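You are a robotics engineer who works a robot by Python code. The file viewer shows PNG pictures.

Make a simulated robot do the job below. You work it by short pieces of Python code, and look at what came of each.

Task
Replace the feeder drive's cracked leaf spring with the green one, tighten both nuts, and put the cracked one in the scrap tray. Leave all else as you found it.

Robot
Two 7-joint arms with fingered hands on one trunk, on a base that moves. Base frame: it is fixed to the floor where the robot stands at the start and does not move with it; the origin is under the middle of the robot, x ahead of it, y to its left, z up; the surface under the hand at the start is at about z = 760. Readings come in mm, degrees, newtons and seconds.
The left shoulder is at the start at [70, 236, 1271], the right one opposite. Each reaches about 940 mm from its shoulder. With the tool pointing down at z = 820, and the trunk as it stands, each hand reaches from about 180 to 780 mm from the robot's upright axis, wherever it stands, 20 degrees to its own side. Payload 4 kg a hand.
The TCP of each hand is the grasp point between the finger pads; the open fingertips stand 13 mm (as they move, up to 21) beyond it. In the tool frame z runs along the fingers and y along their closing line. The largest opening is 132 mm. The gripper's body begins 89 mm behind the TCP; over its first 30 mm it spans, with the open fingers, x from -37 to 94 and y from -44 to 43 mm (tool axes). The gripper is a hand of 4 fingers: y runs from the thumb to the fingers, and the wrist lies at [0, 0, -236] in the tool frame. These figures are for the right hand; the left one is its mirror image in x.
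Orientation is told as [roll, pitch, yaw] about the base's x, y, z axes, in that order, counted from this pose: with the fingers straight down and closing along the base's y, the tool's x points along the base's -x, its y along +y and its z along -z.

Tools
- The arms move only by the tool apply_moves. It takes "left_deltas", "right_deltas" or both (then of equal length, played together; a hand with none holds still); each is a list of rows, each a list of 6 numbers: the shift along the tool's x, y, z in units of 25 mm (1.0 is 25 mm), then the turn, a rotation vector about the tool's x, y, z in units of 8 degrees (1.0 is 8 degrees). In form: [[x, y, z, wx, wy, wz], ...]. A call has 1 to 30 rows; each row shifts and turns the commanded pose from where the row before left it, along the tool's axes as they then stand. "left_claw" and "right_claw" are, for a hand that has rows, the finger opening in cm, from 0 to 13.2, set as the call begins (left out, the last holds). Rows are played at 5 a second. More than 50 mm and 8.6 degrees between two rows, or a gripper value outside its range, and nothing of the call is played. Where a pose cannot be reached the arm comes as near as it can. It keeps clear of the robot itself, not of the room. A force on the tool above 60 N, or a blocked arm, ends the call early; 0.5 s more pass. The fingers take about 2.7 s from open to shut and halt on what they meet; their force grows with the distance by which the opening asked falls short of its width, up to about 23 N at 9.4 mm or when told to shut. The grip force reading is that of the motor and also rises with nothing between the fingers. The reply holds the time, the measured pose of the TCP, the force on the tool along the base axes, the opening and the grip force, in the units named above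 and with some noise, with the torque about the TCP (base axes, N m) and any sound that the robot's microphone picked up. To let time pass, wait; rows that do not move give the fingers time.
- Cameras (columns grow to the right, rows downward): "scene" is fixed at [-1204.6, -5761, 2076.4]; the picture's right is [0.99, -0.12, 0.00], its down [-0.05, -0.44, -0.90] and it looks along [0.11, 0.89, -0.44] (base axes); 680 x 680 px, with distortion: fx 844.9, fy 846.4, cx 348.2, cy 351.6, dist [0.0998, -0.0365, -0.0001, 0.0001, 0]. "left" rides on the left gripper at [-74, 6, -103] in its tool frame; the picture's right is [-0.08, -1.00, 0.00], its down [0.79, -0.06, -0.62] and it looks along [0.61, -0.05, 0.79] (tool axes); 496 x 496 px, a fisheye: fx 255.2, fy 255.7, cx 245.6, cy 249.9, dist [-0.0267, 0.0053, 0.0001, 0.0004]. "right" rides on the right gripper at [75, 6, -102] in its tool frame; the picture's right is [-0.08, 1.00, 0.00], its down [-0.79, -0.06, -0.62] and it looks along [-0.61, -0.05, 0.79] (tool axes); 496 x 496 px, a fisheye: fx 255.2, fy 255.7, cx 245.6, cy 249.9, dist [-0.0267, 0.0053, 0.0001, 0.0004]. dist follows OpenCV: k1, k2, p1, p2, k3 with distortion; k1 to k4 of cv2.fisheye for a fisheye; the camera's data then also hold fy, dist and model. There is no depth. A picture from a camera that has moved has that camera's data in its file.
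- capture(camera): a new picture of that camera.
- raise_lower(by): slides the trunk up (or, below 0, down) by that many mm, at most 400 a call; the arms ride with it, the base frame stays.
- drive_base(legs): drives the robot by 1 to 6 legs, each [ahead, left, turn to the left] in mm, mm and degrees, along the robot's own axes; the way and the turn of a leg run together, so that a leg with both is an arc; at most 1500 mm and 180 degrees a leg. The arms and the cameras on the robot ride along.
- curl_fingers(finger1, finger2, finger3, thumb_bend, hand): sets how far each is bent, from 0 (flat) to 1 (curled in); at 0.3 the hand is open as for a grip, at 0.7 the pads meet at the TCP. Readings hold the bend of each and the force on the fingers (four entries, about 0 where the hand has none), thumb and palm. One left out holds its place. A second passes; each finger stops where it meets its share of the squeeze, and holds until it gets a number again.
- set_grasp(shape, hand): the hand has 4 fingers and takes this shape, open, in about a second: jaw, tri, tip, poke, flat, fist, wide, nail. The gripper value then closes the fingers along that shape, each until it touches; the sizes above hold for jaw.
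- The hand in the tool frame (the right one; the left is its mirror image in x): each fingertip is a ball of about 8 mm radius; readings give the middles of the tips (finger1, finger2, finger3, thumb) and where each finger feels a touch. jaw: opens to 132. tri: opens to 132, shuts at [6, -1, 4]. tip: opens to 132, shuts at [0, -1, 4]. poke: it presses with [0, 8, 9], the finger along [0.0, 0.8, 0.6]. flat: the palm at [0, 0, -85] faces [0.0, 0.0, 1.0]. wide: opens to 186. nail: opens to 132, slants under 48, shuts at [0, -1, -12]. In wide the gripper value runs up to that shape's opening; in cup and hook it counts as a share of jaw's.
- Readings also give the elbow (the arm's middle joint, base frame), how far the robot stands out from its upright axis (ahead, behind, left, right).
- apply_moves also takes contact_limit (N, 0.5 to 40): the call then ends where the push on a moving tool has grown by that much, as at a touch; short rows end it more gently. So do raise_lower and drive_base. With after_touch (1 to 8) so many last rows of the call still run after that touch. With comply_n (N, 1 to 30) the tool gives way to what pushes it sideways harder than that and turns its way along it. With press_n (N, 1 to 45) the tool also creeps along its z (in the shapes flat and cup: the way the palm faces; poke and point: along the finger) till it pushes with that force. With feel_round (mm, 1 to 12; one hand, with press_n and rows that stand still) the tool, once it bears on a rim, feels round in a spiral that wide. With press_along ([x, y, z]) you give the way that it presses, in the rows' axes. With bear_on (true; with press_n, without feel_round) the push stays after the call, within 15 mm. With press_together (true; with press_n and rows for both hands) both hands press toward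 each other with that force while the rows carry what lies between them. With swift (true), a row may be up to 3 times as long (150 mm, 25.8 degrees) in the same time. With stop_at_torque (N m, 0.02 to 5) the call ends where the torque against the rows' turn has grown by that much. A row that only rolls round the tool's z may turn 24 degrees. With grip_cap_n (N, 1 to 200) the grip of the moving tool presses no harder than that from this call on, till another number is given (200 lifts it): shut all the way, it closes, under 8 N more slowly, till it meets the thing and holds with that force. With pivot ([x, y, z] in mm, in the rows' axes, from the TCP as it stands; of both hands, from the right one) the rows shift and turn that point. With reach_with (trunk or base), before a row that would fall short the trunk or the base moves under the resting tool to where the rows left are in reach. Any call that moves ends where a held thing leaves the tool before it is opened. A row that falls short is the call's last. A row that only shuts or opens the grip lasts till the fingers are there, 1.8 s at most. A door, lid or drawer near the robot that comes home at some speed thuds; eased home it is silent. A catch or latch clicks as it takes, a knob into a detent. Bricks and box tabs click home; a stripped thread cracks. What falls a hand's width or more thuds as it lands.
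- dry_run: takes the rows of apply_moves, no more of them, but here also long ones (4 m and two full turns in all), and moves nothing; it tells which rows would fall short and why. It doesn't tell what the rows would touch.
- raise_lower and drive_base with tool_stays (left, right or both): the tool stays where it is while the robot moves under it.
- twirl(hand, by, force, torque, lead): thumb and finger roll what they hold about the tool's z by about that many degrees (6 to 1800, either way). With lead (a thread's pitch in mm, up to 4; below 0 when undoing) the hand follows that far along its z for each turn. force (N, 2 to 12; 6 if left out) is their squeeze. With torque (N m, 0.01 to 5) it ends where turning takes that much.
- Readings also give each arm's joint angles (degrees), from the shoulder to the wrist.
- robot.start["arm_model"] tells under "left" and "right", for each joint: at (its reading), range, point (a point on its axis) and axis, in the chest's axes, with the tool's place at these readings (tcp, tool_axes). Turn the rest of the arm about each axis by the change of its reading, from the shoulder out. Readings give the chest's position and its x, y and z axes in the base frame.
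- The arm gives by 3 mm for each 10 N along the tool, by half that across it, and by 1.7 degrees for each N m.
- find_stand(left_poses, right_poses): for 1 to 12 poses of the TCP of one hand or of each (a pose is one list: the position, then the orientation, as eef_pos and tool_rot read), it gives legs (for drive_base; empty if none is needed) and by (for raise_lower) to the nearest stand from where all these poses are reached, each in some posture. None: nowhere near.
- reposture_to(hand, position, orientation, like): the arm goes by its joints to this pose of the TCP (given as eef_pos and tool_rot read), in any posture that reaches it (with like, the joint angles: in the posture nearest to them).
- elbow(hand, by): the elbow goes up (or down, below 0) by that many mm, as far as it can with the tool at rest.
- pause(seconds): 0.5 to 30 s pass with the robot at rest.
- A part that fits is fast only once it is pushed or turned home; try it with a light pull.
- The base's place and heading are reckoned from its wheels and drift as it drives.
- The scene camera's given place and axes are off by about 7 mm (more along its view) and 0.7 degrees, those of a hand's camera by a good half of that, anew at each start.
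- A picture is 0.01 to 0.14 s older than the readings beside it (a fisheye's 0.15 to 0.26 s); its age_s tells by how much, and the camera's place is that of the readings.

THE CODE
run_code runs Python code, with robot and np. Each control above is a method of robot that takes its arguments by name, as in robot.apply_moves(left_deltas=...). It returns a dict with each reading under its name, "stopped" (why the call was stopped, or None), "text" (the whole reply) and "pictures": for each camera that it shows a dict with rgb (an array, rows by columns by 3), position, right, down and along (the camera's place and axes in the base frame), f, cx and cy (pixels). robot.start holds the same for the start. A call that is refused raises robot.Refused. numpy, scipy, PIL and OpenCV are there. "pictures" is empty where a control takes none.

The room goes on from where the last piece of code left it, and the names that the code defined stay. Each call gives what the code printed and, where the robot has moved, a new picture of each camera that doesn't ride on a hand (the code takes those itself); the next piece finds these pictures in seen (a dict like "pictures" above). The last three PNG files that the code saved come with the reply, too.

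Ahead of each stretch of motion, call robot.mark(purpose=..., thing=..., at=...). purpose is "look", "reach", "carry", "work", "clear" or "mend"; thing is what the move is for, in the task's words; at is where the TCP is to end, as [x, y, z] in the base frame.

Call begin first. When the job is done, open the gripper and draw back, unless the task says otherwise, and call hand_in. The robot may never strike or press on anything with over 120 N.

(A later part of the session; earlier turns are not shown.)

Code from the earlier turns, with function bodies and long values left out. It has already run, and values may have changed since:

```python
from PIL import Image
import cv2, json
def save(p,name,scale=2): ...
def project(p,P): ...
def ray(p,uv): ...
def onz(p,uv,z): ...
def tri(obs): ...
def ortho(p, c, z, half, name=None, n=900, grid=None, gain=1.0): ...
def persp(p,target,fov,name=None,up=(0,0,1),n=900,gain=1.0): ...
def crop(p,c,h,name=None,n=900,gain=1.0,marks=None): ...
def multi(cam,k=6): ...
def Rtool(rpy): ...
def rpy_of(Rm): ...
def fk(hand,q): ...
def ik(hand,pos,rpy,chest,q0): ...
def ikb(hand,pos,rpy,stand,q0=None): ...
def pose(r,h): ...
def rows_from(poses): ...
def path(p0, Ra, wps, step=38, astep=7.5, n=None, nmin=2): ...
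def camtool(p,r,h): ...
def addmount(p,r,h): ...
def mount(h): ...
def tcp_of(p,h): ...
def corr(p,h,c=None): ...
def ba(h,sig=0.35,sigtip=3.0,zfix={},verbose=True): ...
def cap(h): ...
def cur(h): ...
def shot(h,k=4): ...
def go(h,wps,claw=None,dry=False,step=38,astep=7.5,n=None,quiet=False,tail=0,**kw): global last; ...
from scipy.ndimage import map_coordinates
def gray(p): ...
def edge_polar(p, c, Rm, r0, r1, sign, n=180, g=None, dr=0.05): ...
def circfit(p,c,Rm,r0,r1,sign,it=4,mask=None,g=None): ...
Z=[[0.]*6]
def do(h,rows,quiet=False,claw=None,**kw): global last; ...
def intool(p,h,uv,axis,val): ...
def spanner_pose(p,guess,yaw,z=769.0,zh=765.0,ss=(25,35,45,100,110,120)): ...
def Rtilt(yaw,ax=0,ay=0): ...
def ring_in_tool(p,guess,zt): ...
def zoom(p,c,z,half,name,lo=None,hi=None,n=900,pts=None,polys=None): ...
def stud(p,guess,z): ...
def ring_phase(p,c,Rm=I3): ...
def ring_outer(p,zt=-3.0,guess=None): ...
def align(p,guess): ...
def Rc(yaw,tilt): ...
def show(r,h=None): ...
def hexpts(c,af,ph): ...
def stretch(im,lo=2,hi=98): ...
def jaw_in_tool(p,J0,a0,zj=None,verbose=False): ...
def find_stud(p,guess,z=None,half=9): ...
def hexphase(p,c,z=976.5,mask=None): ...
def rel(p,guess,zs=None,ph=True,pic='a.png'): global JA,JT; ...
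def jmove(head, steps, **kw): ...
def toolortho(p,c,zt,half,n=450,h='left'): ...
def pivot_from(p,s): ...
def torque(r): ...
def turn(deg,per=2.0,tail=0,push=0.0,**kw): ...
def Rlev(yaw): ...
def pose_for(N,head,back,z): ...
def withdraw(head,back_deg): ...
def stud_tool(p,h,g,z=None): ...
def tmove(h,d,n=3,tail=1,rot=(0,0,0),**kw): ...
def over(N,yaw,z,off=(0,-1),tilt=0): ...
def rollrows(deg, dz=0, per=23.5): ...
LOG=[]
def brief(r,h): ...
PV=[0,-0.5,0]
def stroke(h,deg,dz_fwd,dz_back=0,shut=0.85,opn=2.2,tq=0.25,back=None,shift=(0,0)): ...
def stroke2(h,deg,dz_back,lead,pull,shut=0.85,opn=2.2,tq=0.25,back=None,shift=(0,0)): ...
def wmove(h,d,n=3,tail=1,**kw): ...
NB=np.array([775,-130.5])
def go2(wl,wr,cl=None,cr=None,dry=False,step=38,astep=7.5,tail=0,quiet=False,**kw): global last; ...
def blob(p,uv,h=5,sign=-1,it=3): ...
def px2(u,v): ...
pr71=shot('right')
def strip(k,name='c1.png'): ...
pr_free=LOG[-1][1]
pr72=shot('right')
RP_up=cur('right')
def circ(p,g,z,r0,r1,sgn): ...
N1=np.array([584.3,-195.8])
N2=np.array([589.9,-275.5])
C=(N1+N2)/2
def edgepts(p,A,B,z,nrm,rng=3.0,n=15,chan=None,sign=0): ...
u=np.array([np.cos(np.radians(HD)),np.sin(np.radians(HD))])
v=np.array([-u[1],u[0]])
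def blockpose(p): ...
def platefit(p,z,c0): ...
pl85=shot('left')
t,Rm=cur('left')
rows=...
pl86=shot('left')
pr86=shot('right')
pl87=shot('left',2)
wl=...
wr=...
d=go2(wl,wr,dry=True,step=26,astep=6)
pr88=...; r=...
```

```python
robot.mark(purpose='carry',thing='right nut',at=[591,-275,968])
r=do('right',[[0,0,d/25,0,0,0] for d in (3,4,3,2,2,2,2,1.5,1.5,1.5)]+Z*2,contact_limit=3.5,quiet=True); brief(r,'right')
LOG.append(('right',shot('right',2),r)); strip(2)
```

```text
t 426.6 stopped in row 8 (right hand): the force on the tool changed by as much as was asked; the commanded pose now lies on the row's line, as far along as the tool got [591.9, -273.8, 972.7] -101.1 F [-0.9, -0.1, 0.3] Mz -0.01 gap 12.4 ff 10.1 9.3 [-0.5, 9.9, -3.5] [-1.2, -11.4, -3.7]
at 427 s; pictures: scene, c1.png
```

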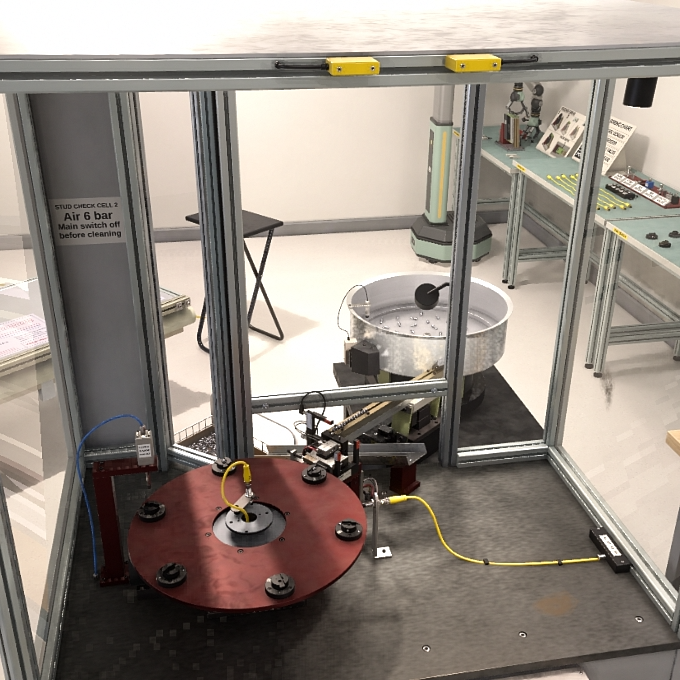

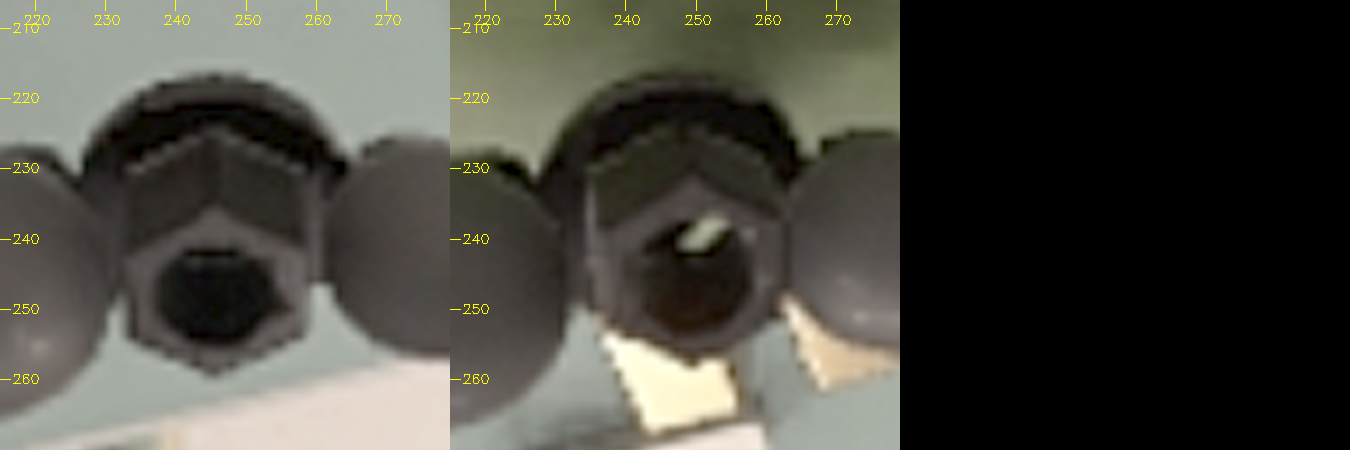

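```python
pr89=shot('right')
def toolxy(p,h,uv,zt):
    t,Rm=tcp_of(p,h); o=Rm.T@(np.asarray(p['position'])-t); d=Rm.T@ray(p,uv); return o+d*(zt-o[2])/d[2]
Image.fromarray(np.hstack([crop(pr_free,(240,180),110,n=675,gain=1.5),crop(pr89,(240,180),110,n=675,gain=1.5)])).save('c1.png')
for nm,p in [('free',pr_free),('up',pr72),('88',pr88),('now',pr89)]:
    t,Rm=tcp_of(p,'right'); 
    a=blockpose(p); print(nm,t,rpy_of(Rm),np.round(a,2),platefit(p,963,C+[1,0]))
Image.fromarray(np.hstack([ortho(pr_free,N1,975.2,12,n=675,grid=2,gain=1.5),ortho(pr89,N1,975.2,12,n=675,grid=2,gain=1.5)])).save('c2.png')
```

```text
free [ 589.81 -275.02  971.96] [   0.22   -0.25 -100.94] [37.4  -0.1  59.9   2.81] {'near': (np.float64(2.02), np.float64(49.85)), 'far': (np.float64(2.37), np.float64(49.15)), 'farend': np.float64(-53.65), 'nearend': np.float64(53.95)}
up [ 590.05 -274.46  987.41] [   0.24   -0.28 -101.01] [37.55  0.27 58.45  4.28] {'near': (np.float64(1.68), np.float64(49.55)), 'far': (np.float64(2.42), np.float64(48.85)), 'farend': np.float64(-55.4), 'nearend': np.float64(53.35)}
88 [ 591.57 -275.28  988.46] [  -0.15    0.24 -101.07] [39.9   0.12 58.35 -0.63] {'near': (np.float64(1.08), np.float64(49.55)), 'far': (np.float64(1.97), np.float64(48.95)), 'farend': np.float64(-56.95), 'nearend': np.float64(52.05)}
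now [ 592.58 -272.92  972.98] [  -0.12    0.38 -101.14] [37.95  0.1  58.7   4.42] {'near': (np.float64(1.18), np.float64(49.75)), 'far': (np.float64(1.97), np.float64(49.35)), 'farend': np.float64(-53.0), 'nearend': np.float64(55.0)}
at 427 s; pictures: c1.png, c2.png
```

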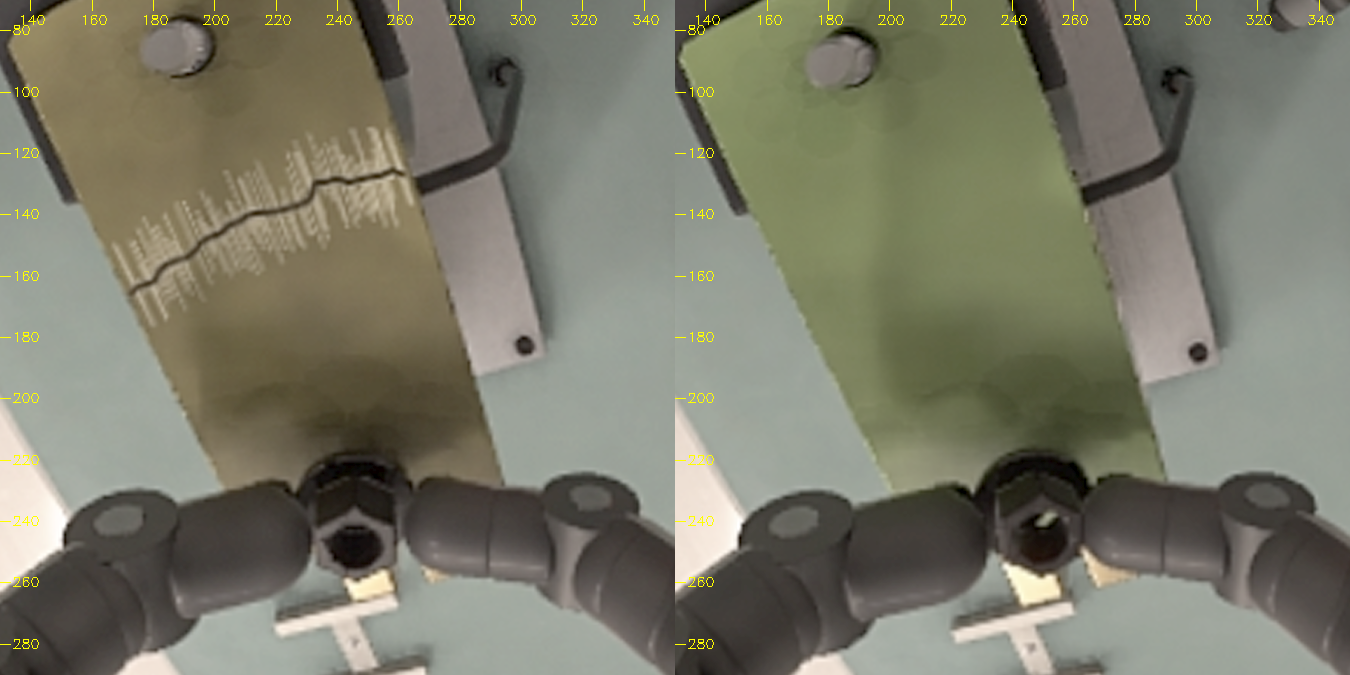

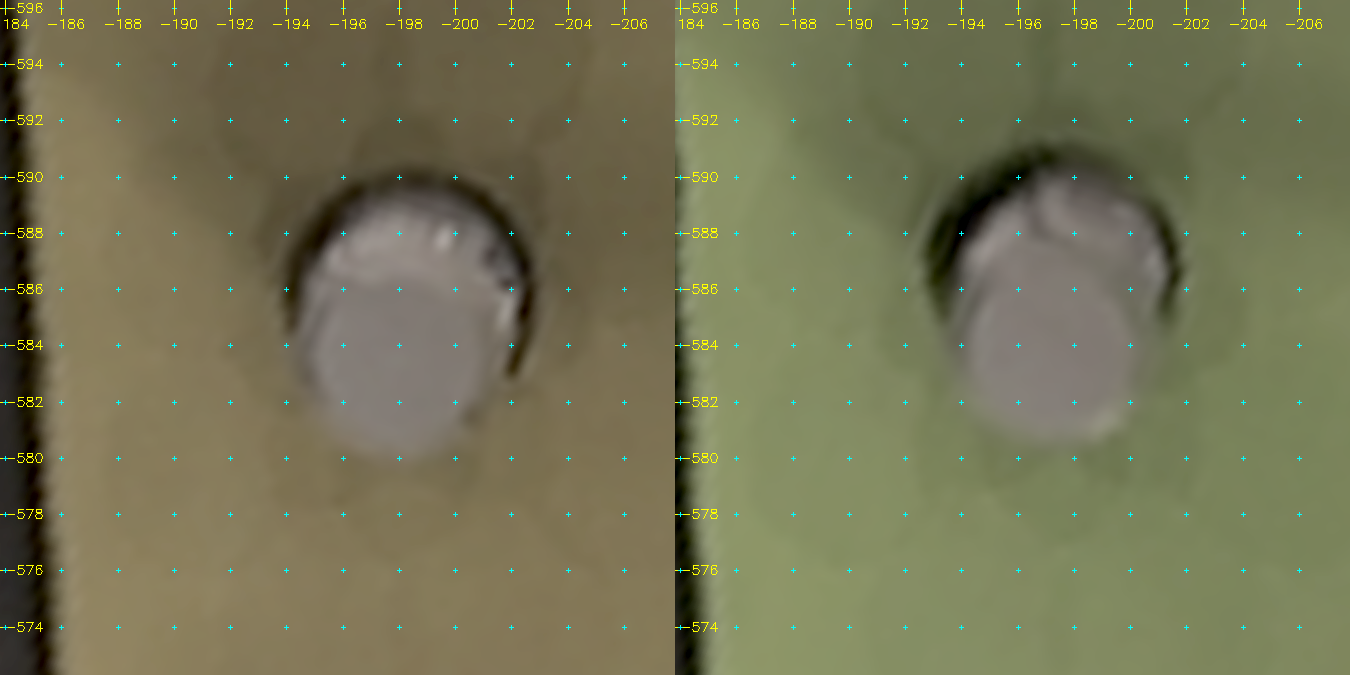

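```python
r=do('right',[[-0.8/25,-0.9/25,-0.4/25,0,0,0],[-0.8/25,-0.9/25,0,0,0,0]]+Z*2,quiet=True); brief(r,'right')
p=shot('right',2); LOG.append(('right',p,r))
r=do('right',Z*8,press_n=2.5,quiet=True); brief(r,'right')
pr90=shot('right'); LOG.append(('right',pr90,r)); strip(3)
Image.fromarray(np.hstack([ortho(pr_free,N1,975.2,12,n=675,grid=2,gain=1.5),ortho(pr90,N1,975.2,12,n=675,grid=2,gain=1.5)])).save('c2.png'); print(tcp_of(pr90,'right')[0])
```

```text
t 427.5 None [590.8, -276.6, 973.3] -101.1 F [2.7, -0.1, 2.8] Mz 0.01 gap 12.2 ff 10.9 8.0 [0.1, 10.1, -2.5] [-0.9, -11.1, -4.0] 
 t 429.3 None [590.9, -276.8, 973.0] -101.1 F [2.8, 0.4, 2.8] Mz 0.04 gap 12.9 ff 11.5 9.4 [0.5, 8.8, -3.6] [0.0, -12.5, -3.0] 
[ 588.84 -275.5   973.35]
at 429 s; pictures: scene, c1.png, c2.png
```

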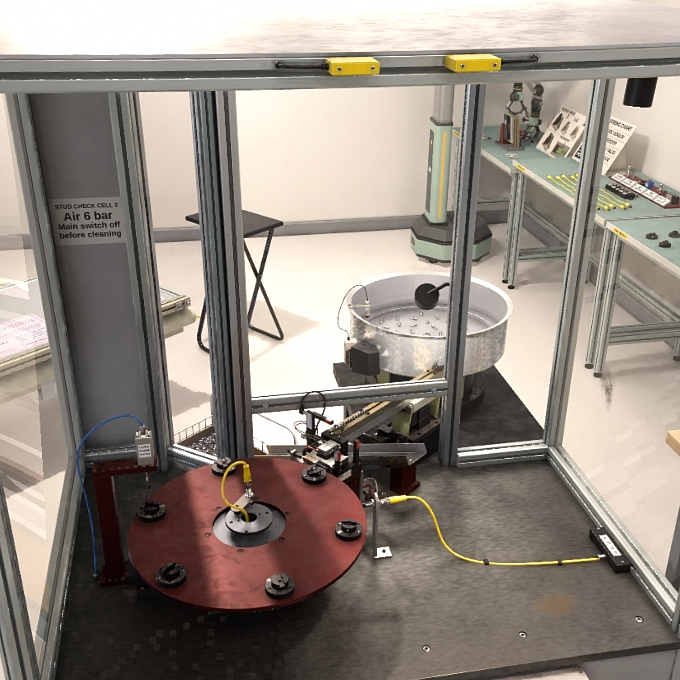

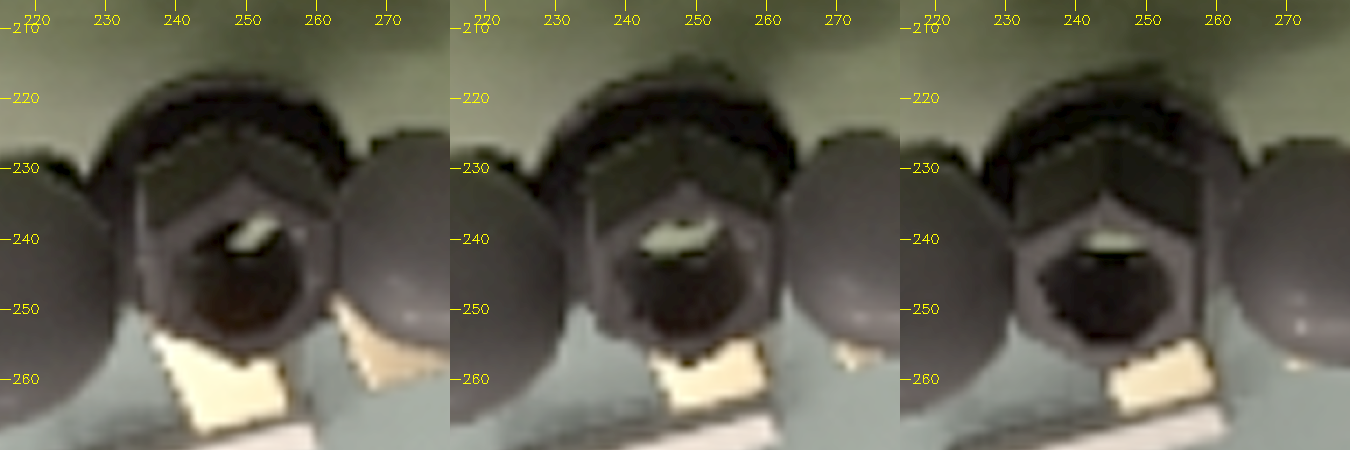

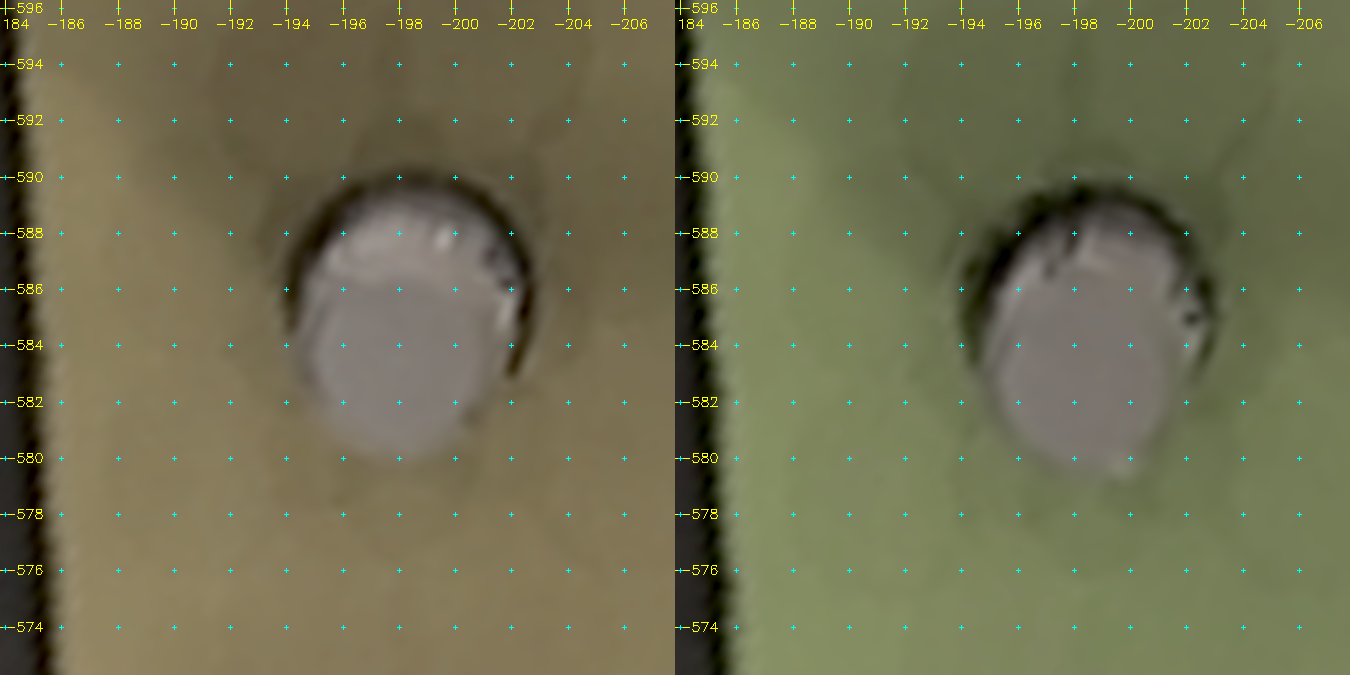

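```python
robot.mark(purpose='work',thing='right nut',at=[590,-275,962])
rows=[[0.1/25,0.7/25,0,0,0,0]]+[[0,0,0,0,0,d/8] for d in (6,10,12,12,10,6)]+Z*3
r=do('right',rows,press_n=3.5,pivot=[0,-1.0,0],stop_at_torque=0.08,quiet=True); brief(r,'right')
pr91=shot('right'); LOG.append(('right',pr91,r)); strip(3); print(tcp_of(pr91,'right')[0])
```

```text
t 431.5 None [588.6, -277.1, 967.9] -157.2 F [1.7, -1.3, 3.4] Mz 0.01 gap 12.5 ff 10.9 9.9 [1.2, 9.0, -4.4] [1.4, -12.8, -1.8] 
[ 588.94 -276.73  968.6 ]
at 432 s; pictures: scene, c1.png
```

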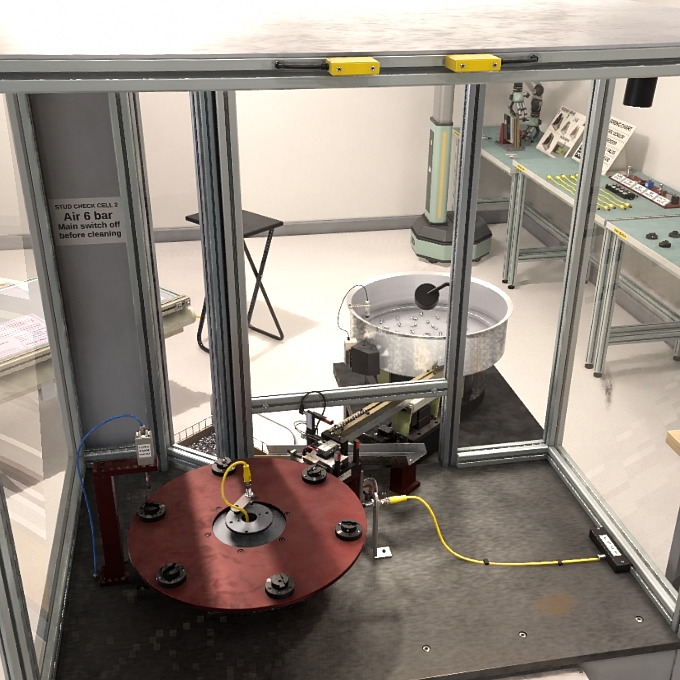

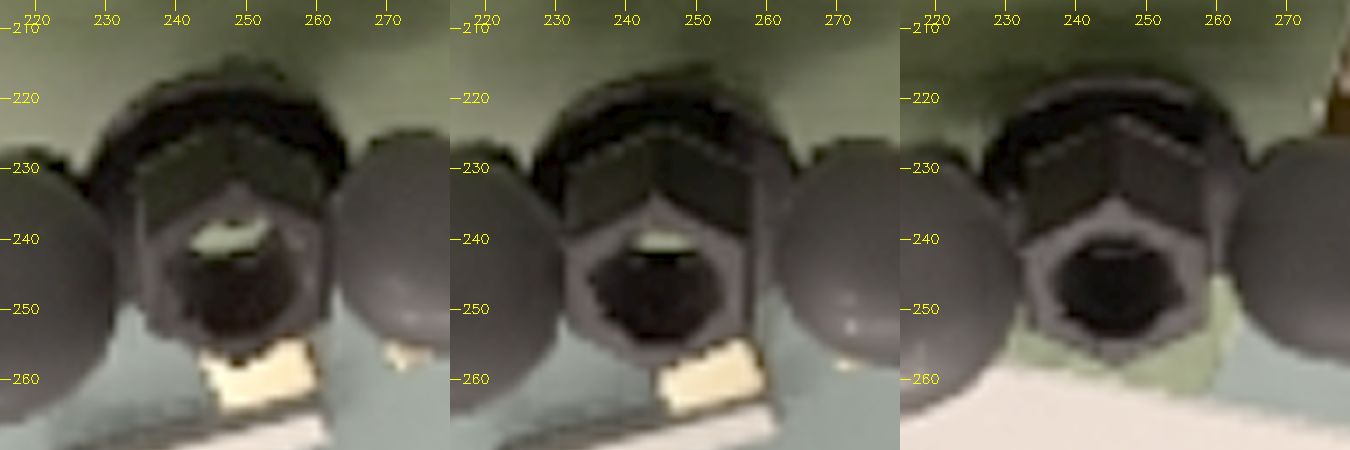

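```python
r=do('right',rollrows(-143.5,0,per=20)+Z*2,press_n=3,pivot=[0,-1.0,0],stop_at_torque=0.1,quiet=True); brief(r,'right')
LOG.append(('right',shot('right',2),r))
if not r['stopped']:
    r=stroke('right',-200,-0.7,dz_back=-0.3,tq=0.12)
if not r['stopped']:
    r=stroke('right',-200,-0.7,tq=0.12)
strip(3)
```

```text
t 434.0 None [588.5, -275.1, 970.1] 59.0 F [3.1, 1.9, 4.1] Mz 0.01 gap 12.5 ff 8.4 10.0 [0.3, 7.9, -3.7] [-0.1, -12.5, -3.0] 
 t 438.6 None [589.6, -276.3, 968.6] -100.5 F [0.4, 0.6, -0.2] Mz -0.04 gap 21.9 ff 0.1 0.0 None None 
 t 441.8 None [588.7, -274.3, 967.7] 59.5 F [3.3, 0.1, 1.5] Mz 0.01 gap 12.6 ff 8.7 11.2 [-0.4, 8.8, -4.3] [0.1, -11.8, -2.9] 
 t 445.2 None [588.0, -275.9, 967.7] -100.2 F [0.6, -0.5, -0.2] Mz -0.02 gap 22.3 ff 0.1 0.0 None None 
 t 448.9 None [588.7, -273.1, 967.2] 59.1 F [3.6, 3.5, 1.9] Mz 0.03 gap 12.8 ff 9.2 10.2 [1.6, 8.8, -3.8] [0.9, -12.6, -4.0]
at 449 s; pictures: scene, c1.png
```

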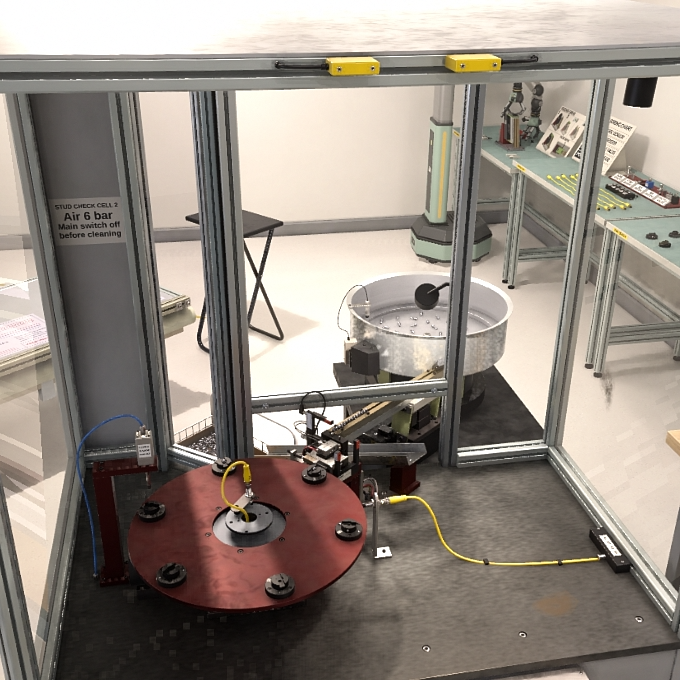

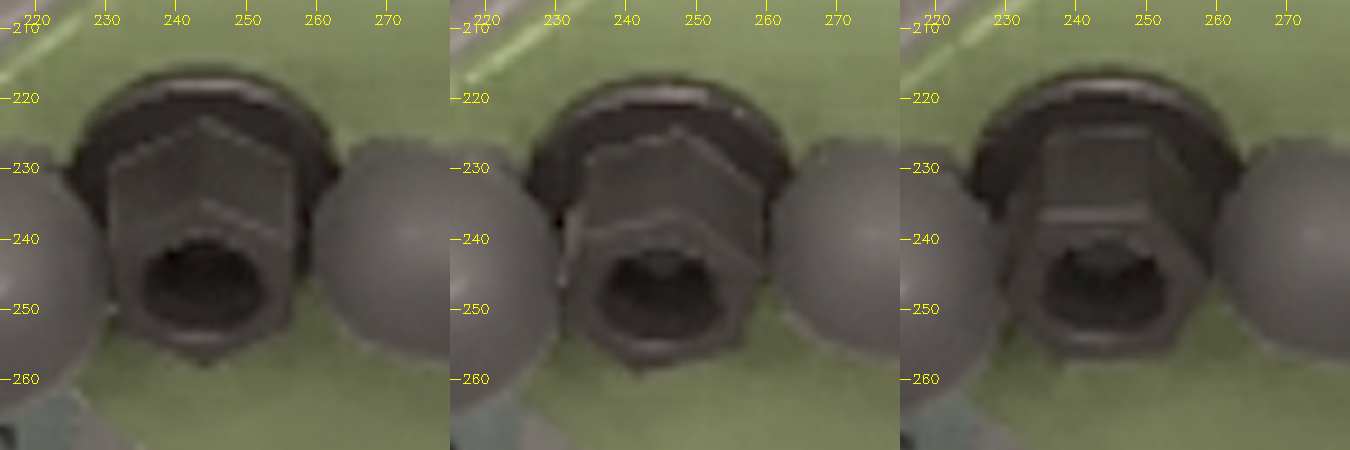

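```python
r=stroke('right',-200,-0.7,dz_back=-0.2,tq=0.12,shift=(0.9,0.85))
k=1
while k<5 and not r['stopped']:
    r=stroke('right',-200,-0.7,tq=0.12); k+=1
strip(6)
```

```text
t 452.9 None [591.4, -276.1, 966.4] -100.3 F [-0.1, 0.1, 0.0] Mz -0.02 gap 21.6 ff 0.1 0.0 None None 
 t 456.0 None [589.0, -276.0, 965.6] 59.3 F [-1.5, -2.9, 3.5] Mz -0.01 gap 14.2 ff 13.7 13.5 [-0.7, 9.2, -3.8] [0.0, -11.5, -4.3] 
 t 460.5 None [589.8, -274.0, 967.1] -100.2 F [-0.2, -0.6, -0.3] Mz -0.01 gap 21.9 ff 0.0 0.0 None None 
 t 463.8 None [589.1, -276.3, 965.3] 59.5 F [0.0, -2.2, 4.0] Mz 0.01 gap 12.9 ff 11.5 12.5 [-0.8, 9.0, -4.6] [-0.8, -11.9, -4.1] 
 t 468.1 None [589.8, -275.9, 964.3] -100.2 F [-0.1, 0.4, 0.4] Mz -0.02 gap 22.1 ff 0.1 0.0 None None 
 t 471.4 None [587.7, -276.4, 965.5] 59.2 F [-1.0, -2.8, 3.0] Mz 0.03 gap 13.4 ff 11.5 11.4 [-1.5, 9.1, -3.7] [-0.3, -10.5, -2.9] 
 t 474.8 None [588.9, -275.7, 964.8] -100.2 F [-0.1, 0.7, 0.0] Mz 0.02 gap 22.0 ff 0.0 0.1 None None 
 t 477.9 None [589.8, -274.8, 964.1] 59.4 F [1.4, -1.1, 4.6] Mz -0.01 gap 13.5 ff 12.0 13.0 [-0.1, 8.8, -3.5] [0.8, -12.2, -4.2] 
 t 481.8 None [590.3, -274.8, 963.9] -100.2 F [1.1, -0.4, -0.9] Mz 0.0 gap 21.3 ff 0.1 0.1 None None 
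 t 485.1 None [587.8, -275.7, 963.9] 59.5 F [1.2, -1.6, 2.5] Mz 0.03 gap 13.4 ff 11.1 12.0 [-1.2, 8.5, -4.1] [-1.4, -12.1, -3.6]
at 485 s; pictures: scene, c1.png
```

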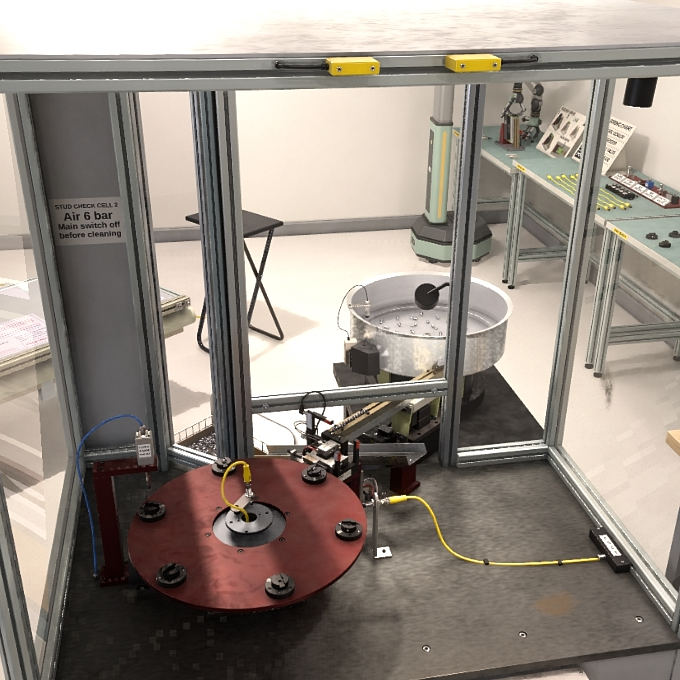

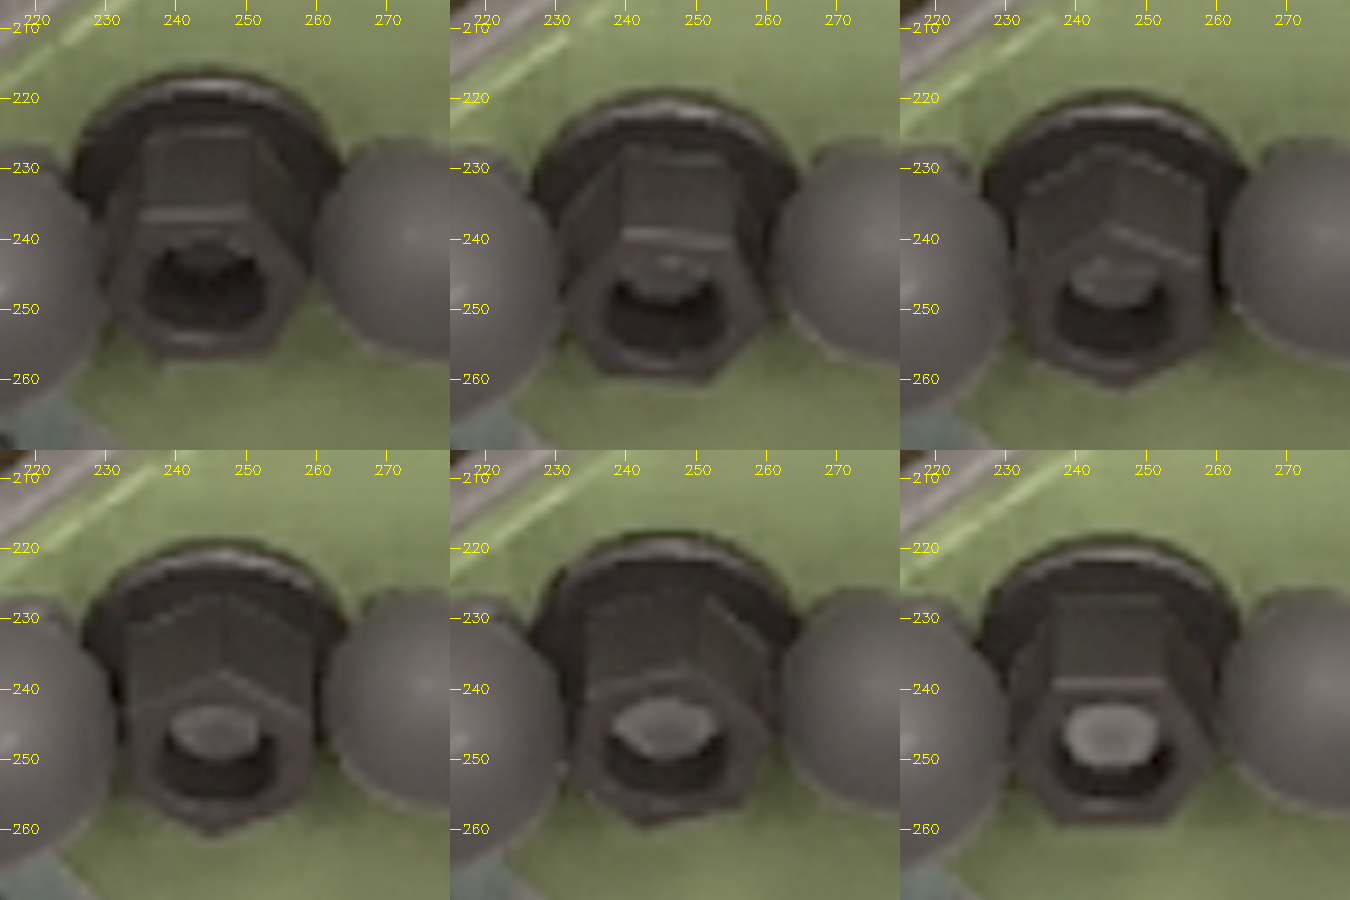

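```python
def laststroke(h,deg,dz,tq=0.09,per=14,dz_back=0):
    r=do(h,Z+rollrows(-deg,dz_back),quiet=True,claw=2.2,pivot=PV); brief(r,h)
    if r['stopped']: return r
    r=do(h,Z+rollrows(deg,dz,per=per)+Z*3,quiet=True,claw=0.85,pivot=PV,stop_at_torque=tq); brief(r,h)
    LOG.append((h,shot(h,4),r)); return r
r=laststroke('right',-200,-0.6,dz_back=0.2)
strip(3)
```

```text
t 488.5 None [590.5, -276.2, 962.1] -100.3 F [0.3, -0.8, 0.2] Mz 0.02 gap 22.3 ff 0.1 0.0 None None 
 t 493.1 None [589.0, -274.8, 962.4] 59.6 F [0.1, 1.0, -0.1] Mz -0.02 gap 13.3 ff 11.4 10.2 [-0.2, 10.6, -4.1] [-0.5, -10.9, -3.7]
at 493 s; pictures: scene, c1.png
```

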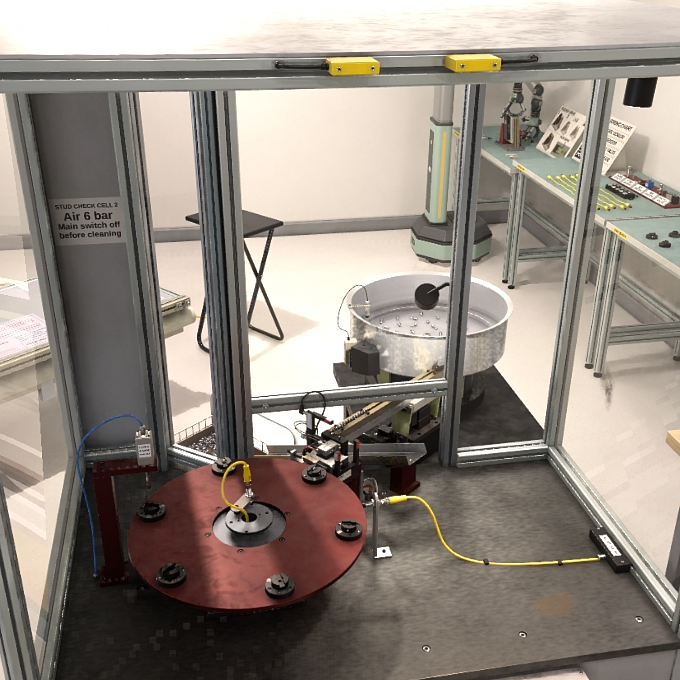

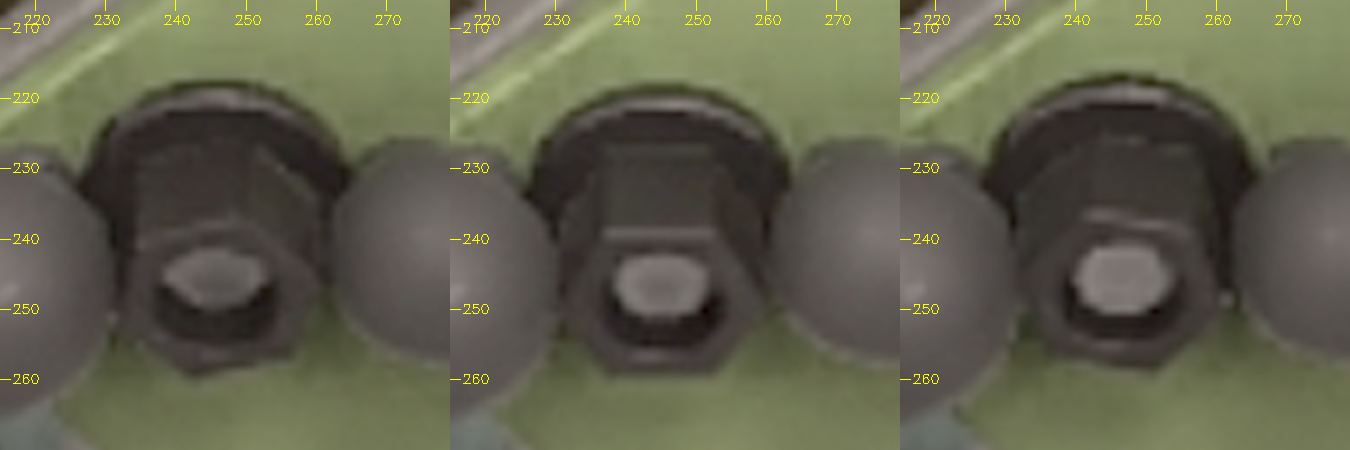

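```python
r=laststroke('right',-200,-0.2,dz_back=0.0,per=12)
strip(3); print(r['right_moment'])
```

```text
t 496.6 None [590.3, -275.4, 962.2] -100.3 F [-0.4, 0.5, -0.3] Mz -0.04 gap 21.7 ff 0.0 0.1 None None 
 t 503.6 None [590.2, -275.6, 962.8] 59.4 F [0.5, -1.2, 1.7] Mz 0.02 gap 13.4 ff 10.8 10.7 [1.2, 9.1, -3.9] [0.5, -11.7, -3.4] 
[-0.01, -0.02, 0.02]
at 504 s; pictures: scene, c1.png
```

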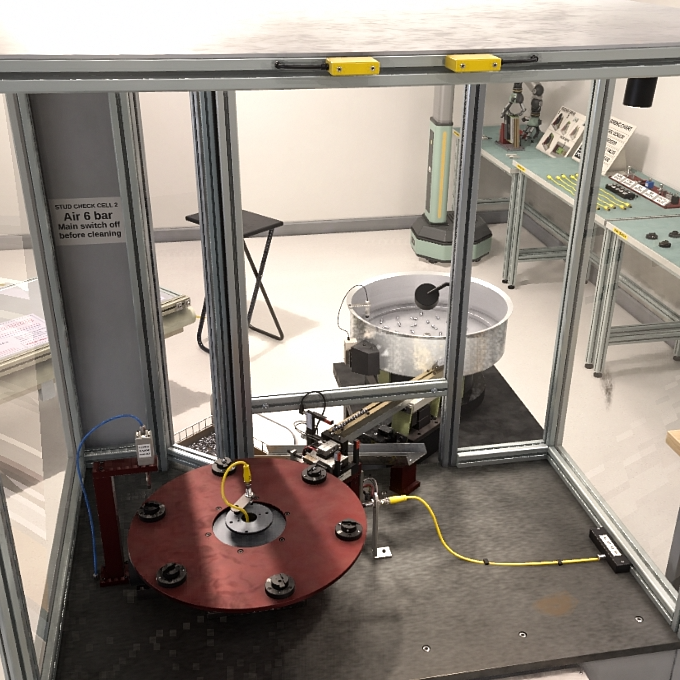

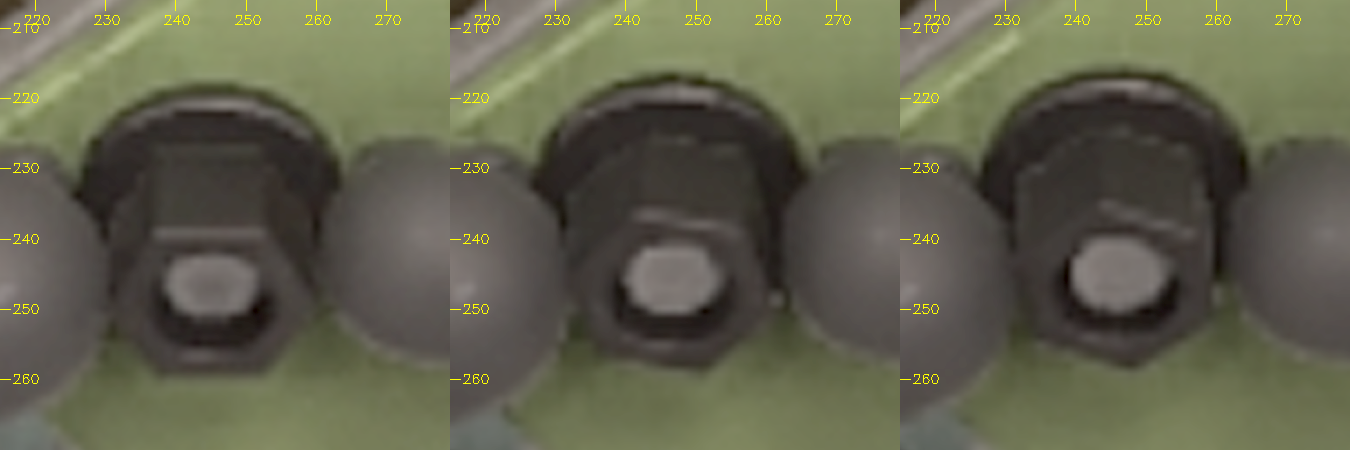

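```python
def nutheight(p,h,N):
    c,rad=find_stud(p,N); t,Rm=tcp_of(p,h); cam=np.asarray(p['position']); d=(cam-c)[:2]; d/=np.linalg.norm(d); a0=np.arctan2(d[1],d[0])
    out=[]
    for a in a0+np.radians(np.linspace(-35,35,15)):
        n=np.array([np.cos(a),np.sin(a)]); e=edgepts(p,c[:2]+10.0*n,c[:2]+10.0*n,963,n,3,1,chan=[0,1,0],sign=1)[0]; out.append((e-c[:2])@n)
    return np.round(c,2),round(rad,2),round(float(np.median(out)),2)
print('orig',nutheight(pr71,'right',N2))
RL=[p for h,p,r in LOG if h=='right']
print('orig closed',nutheight(RL[0],'right',N2))
for p in RL[-4:]: print(nutheight(p,'right',N2))
```

```text
orig (array([ 590.54, -275.35,  975.2 ]), np.float64(3.11), 9.25)
orig closed (array([ 590.17, -274.83,  975.2 ]), np.float64(2.93), 9.25)
(array([ 591.49, -275.35,  975.2 ]), np.float64(2.79), 9.0)
(array([ 591.7 , -275.26,  975.2 ]), np.float64(2.91), 9.1)
(array([ 590.1 , -274.89,  975.2 ]), np.float64(2.97), 9.25)
(array([ 592.22, -274.82,  975.2 ]), np.float64(3.09), 9.15)
at 504 s; pictures: none, as the robot has not moved
```

```python
def prof(p,h,N):
    c,rad=find_stud(p,N); cam=np.asarray(p['position']); d=(cam-c)[:2]; d/=np.linalg.norm(d); n=np.array([-d[1],d[0]])
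    s=np.arange(-10,20,0.05); g=p['rgb'].astype(float).mean(2); V=0
    for k in (-0.8,0,0.8):
        uv=project(p,np.c_[c[None,:2]+s[:,None]*d[None]+k*n[None],np.full(len(s),975.2)]); V=V+map_coordinates(g,[uv[:,1],uv[:,0]],order=3)/3
    return s,V
def plotprof(L,name):
    im=np.full((700,1300,3),255,np.uint8); cols=[(0,0,0),(255,0,0),(0,150,0),(0,0,255),(200,0,200),(0,180,180)]
    for x in range(-10,21): cv2.line(im,(int((x+10)*42),0),(int((x+10)*42),700),(225,225,225),1); cv2.putText(im,str(x),(int((x+10)*42),15),0,.4,(0,0,0),1)
    for (s,V),c in zip(L,cols): cv2.polylines(im,[np.c_[(s+10)*42,690-V*5].astype(np.int32)],False,c,1,cv2.LINE_AA)
    Image.fromarray(im).save(name)
plotprof([prof(p,'right',N2) for p in [pr71]+RL[-4:]],'c1.png')
```

```text
at 504 s; pictures: c1.png
```

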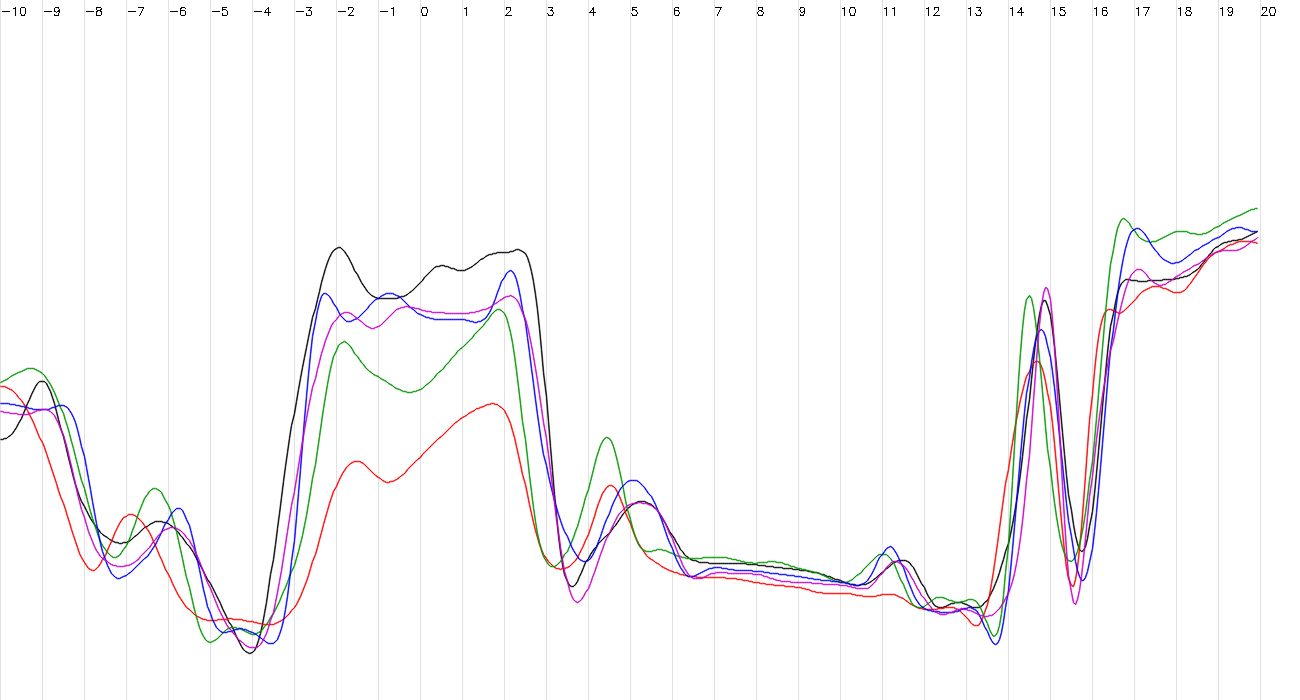

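```python
pl92=shot('left'); t,Rm=tcp_of(pl92,'left'); print(t,rpy_of(Rm))
ortho(pl92,NB,773.8,16,'a.png',grid=2,gain=2.0); ortho(pl92,NB,763.0,16,'b.png',grid=2,gain=2.0); save(pl92,'l.png')
```

```text
[ 773.69 -128.93  780.07] [  1.28   0.08 125.27]
at 504 s; pictures: a.png, b.png, l.png
```

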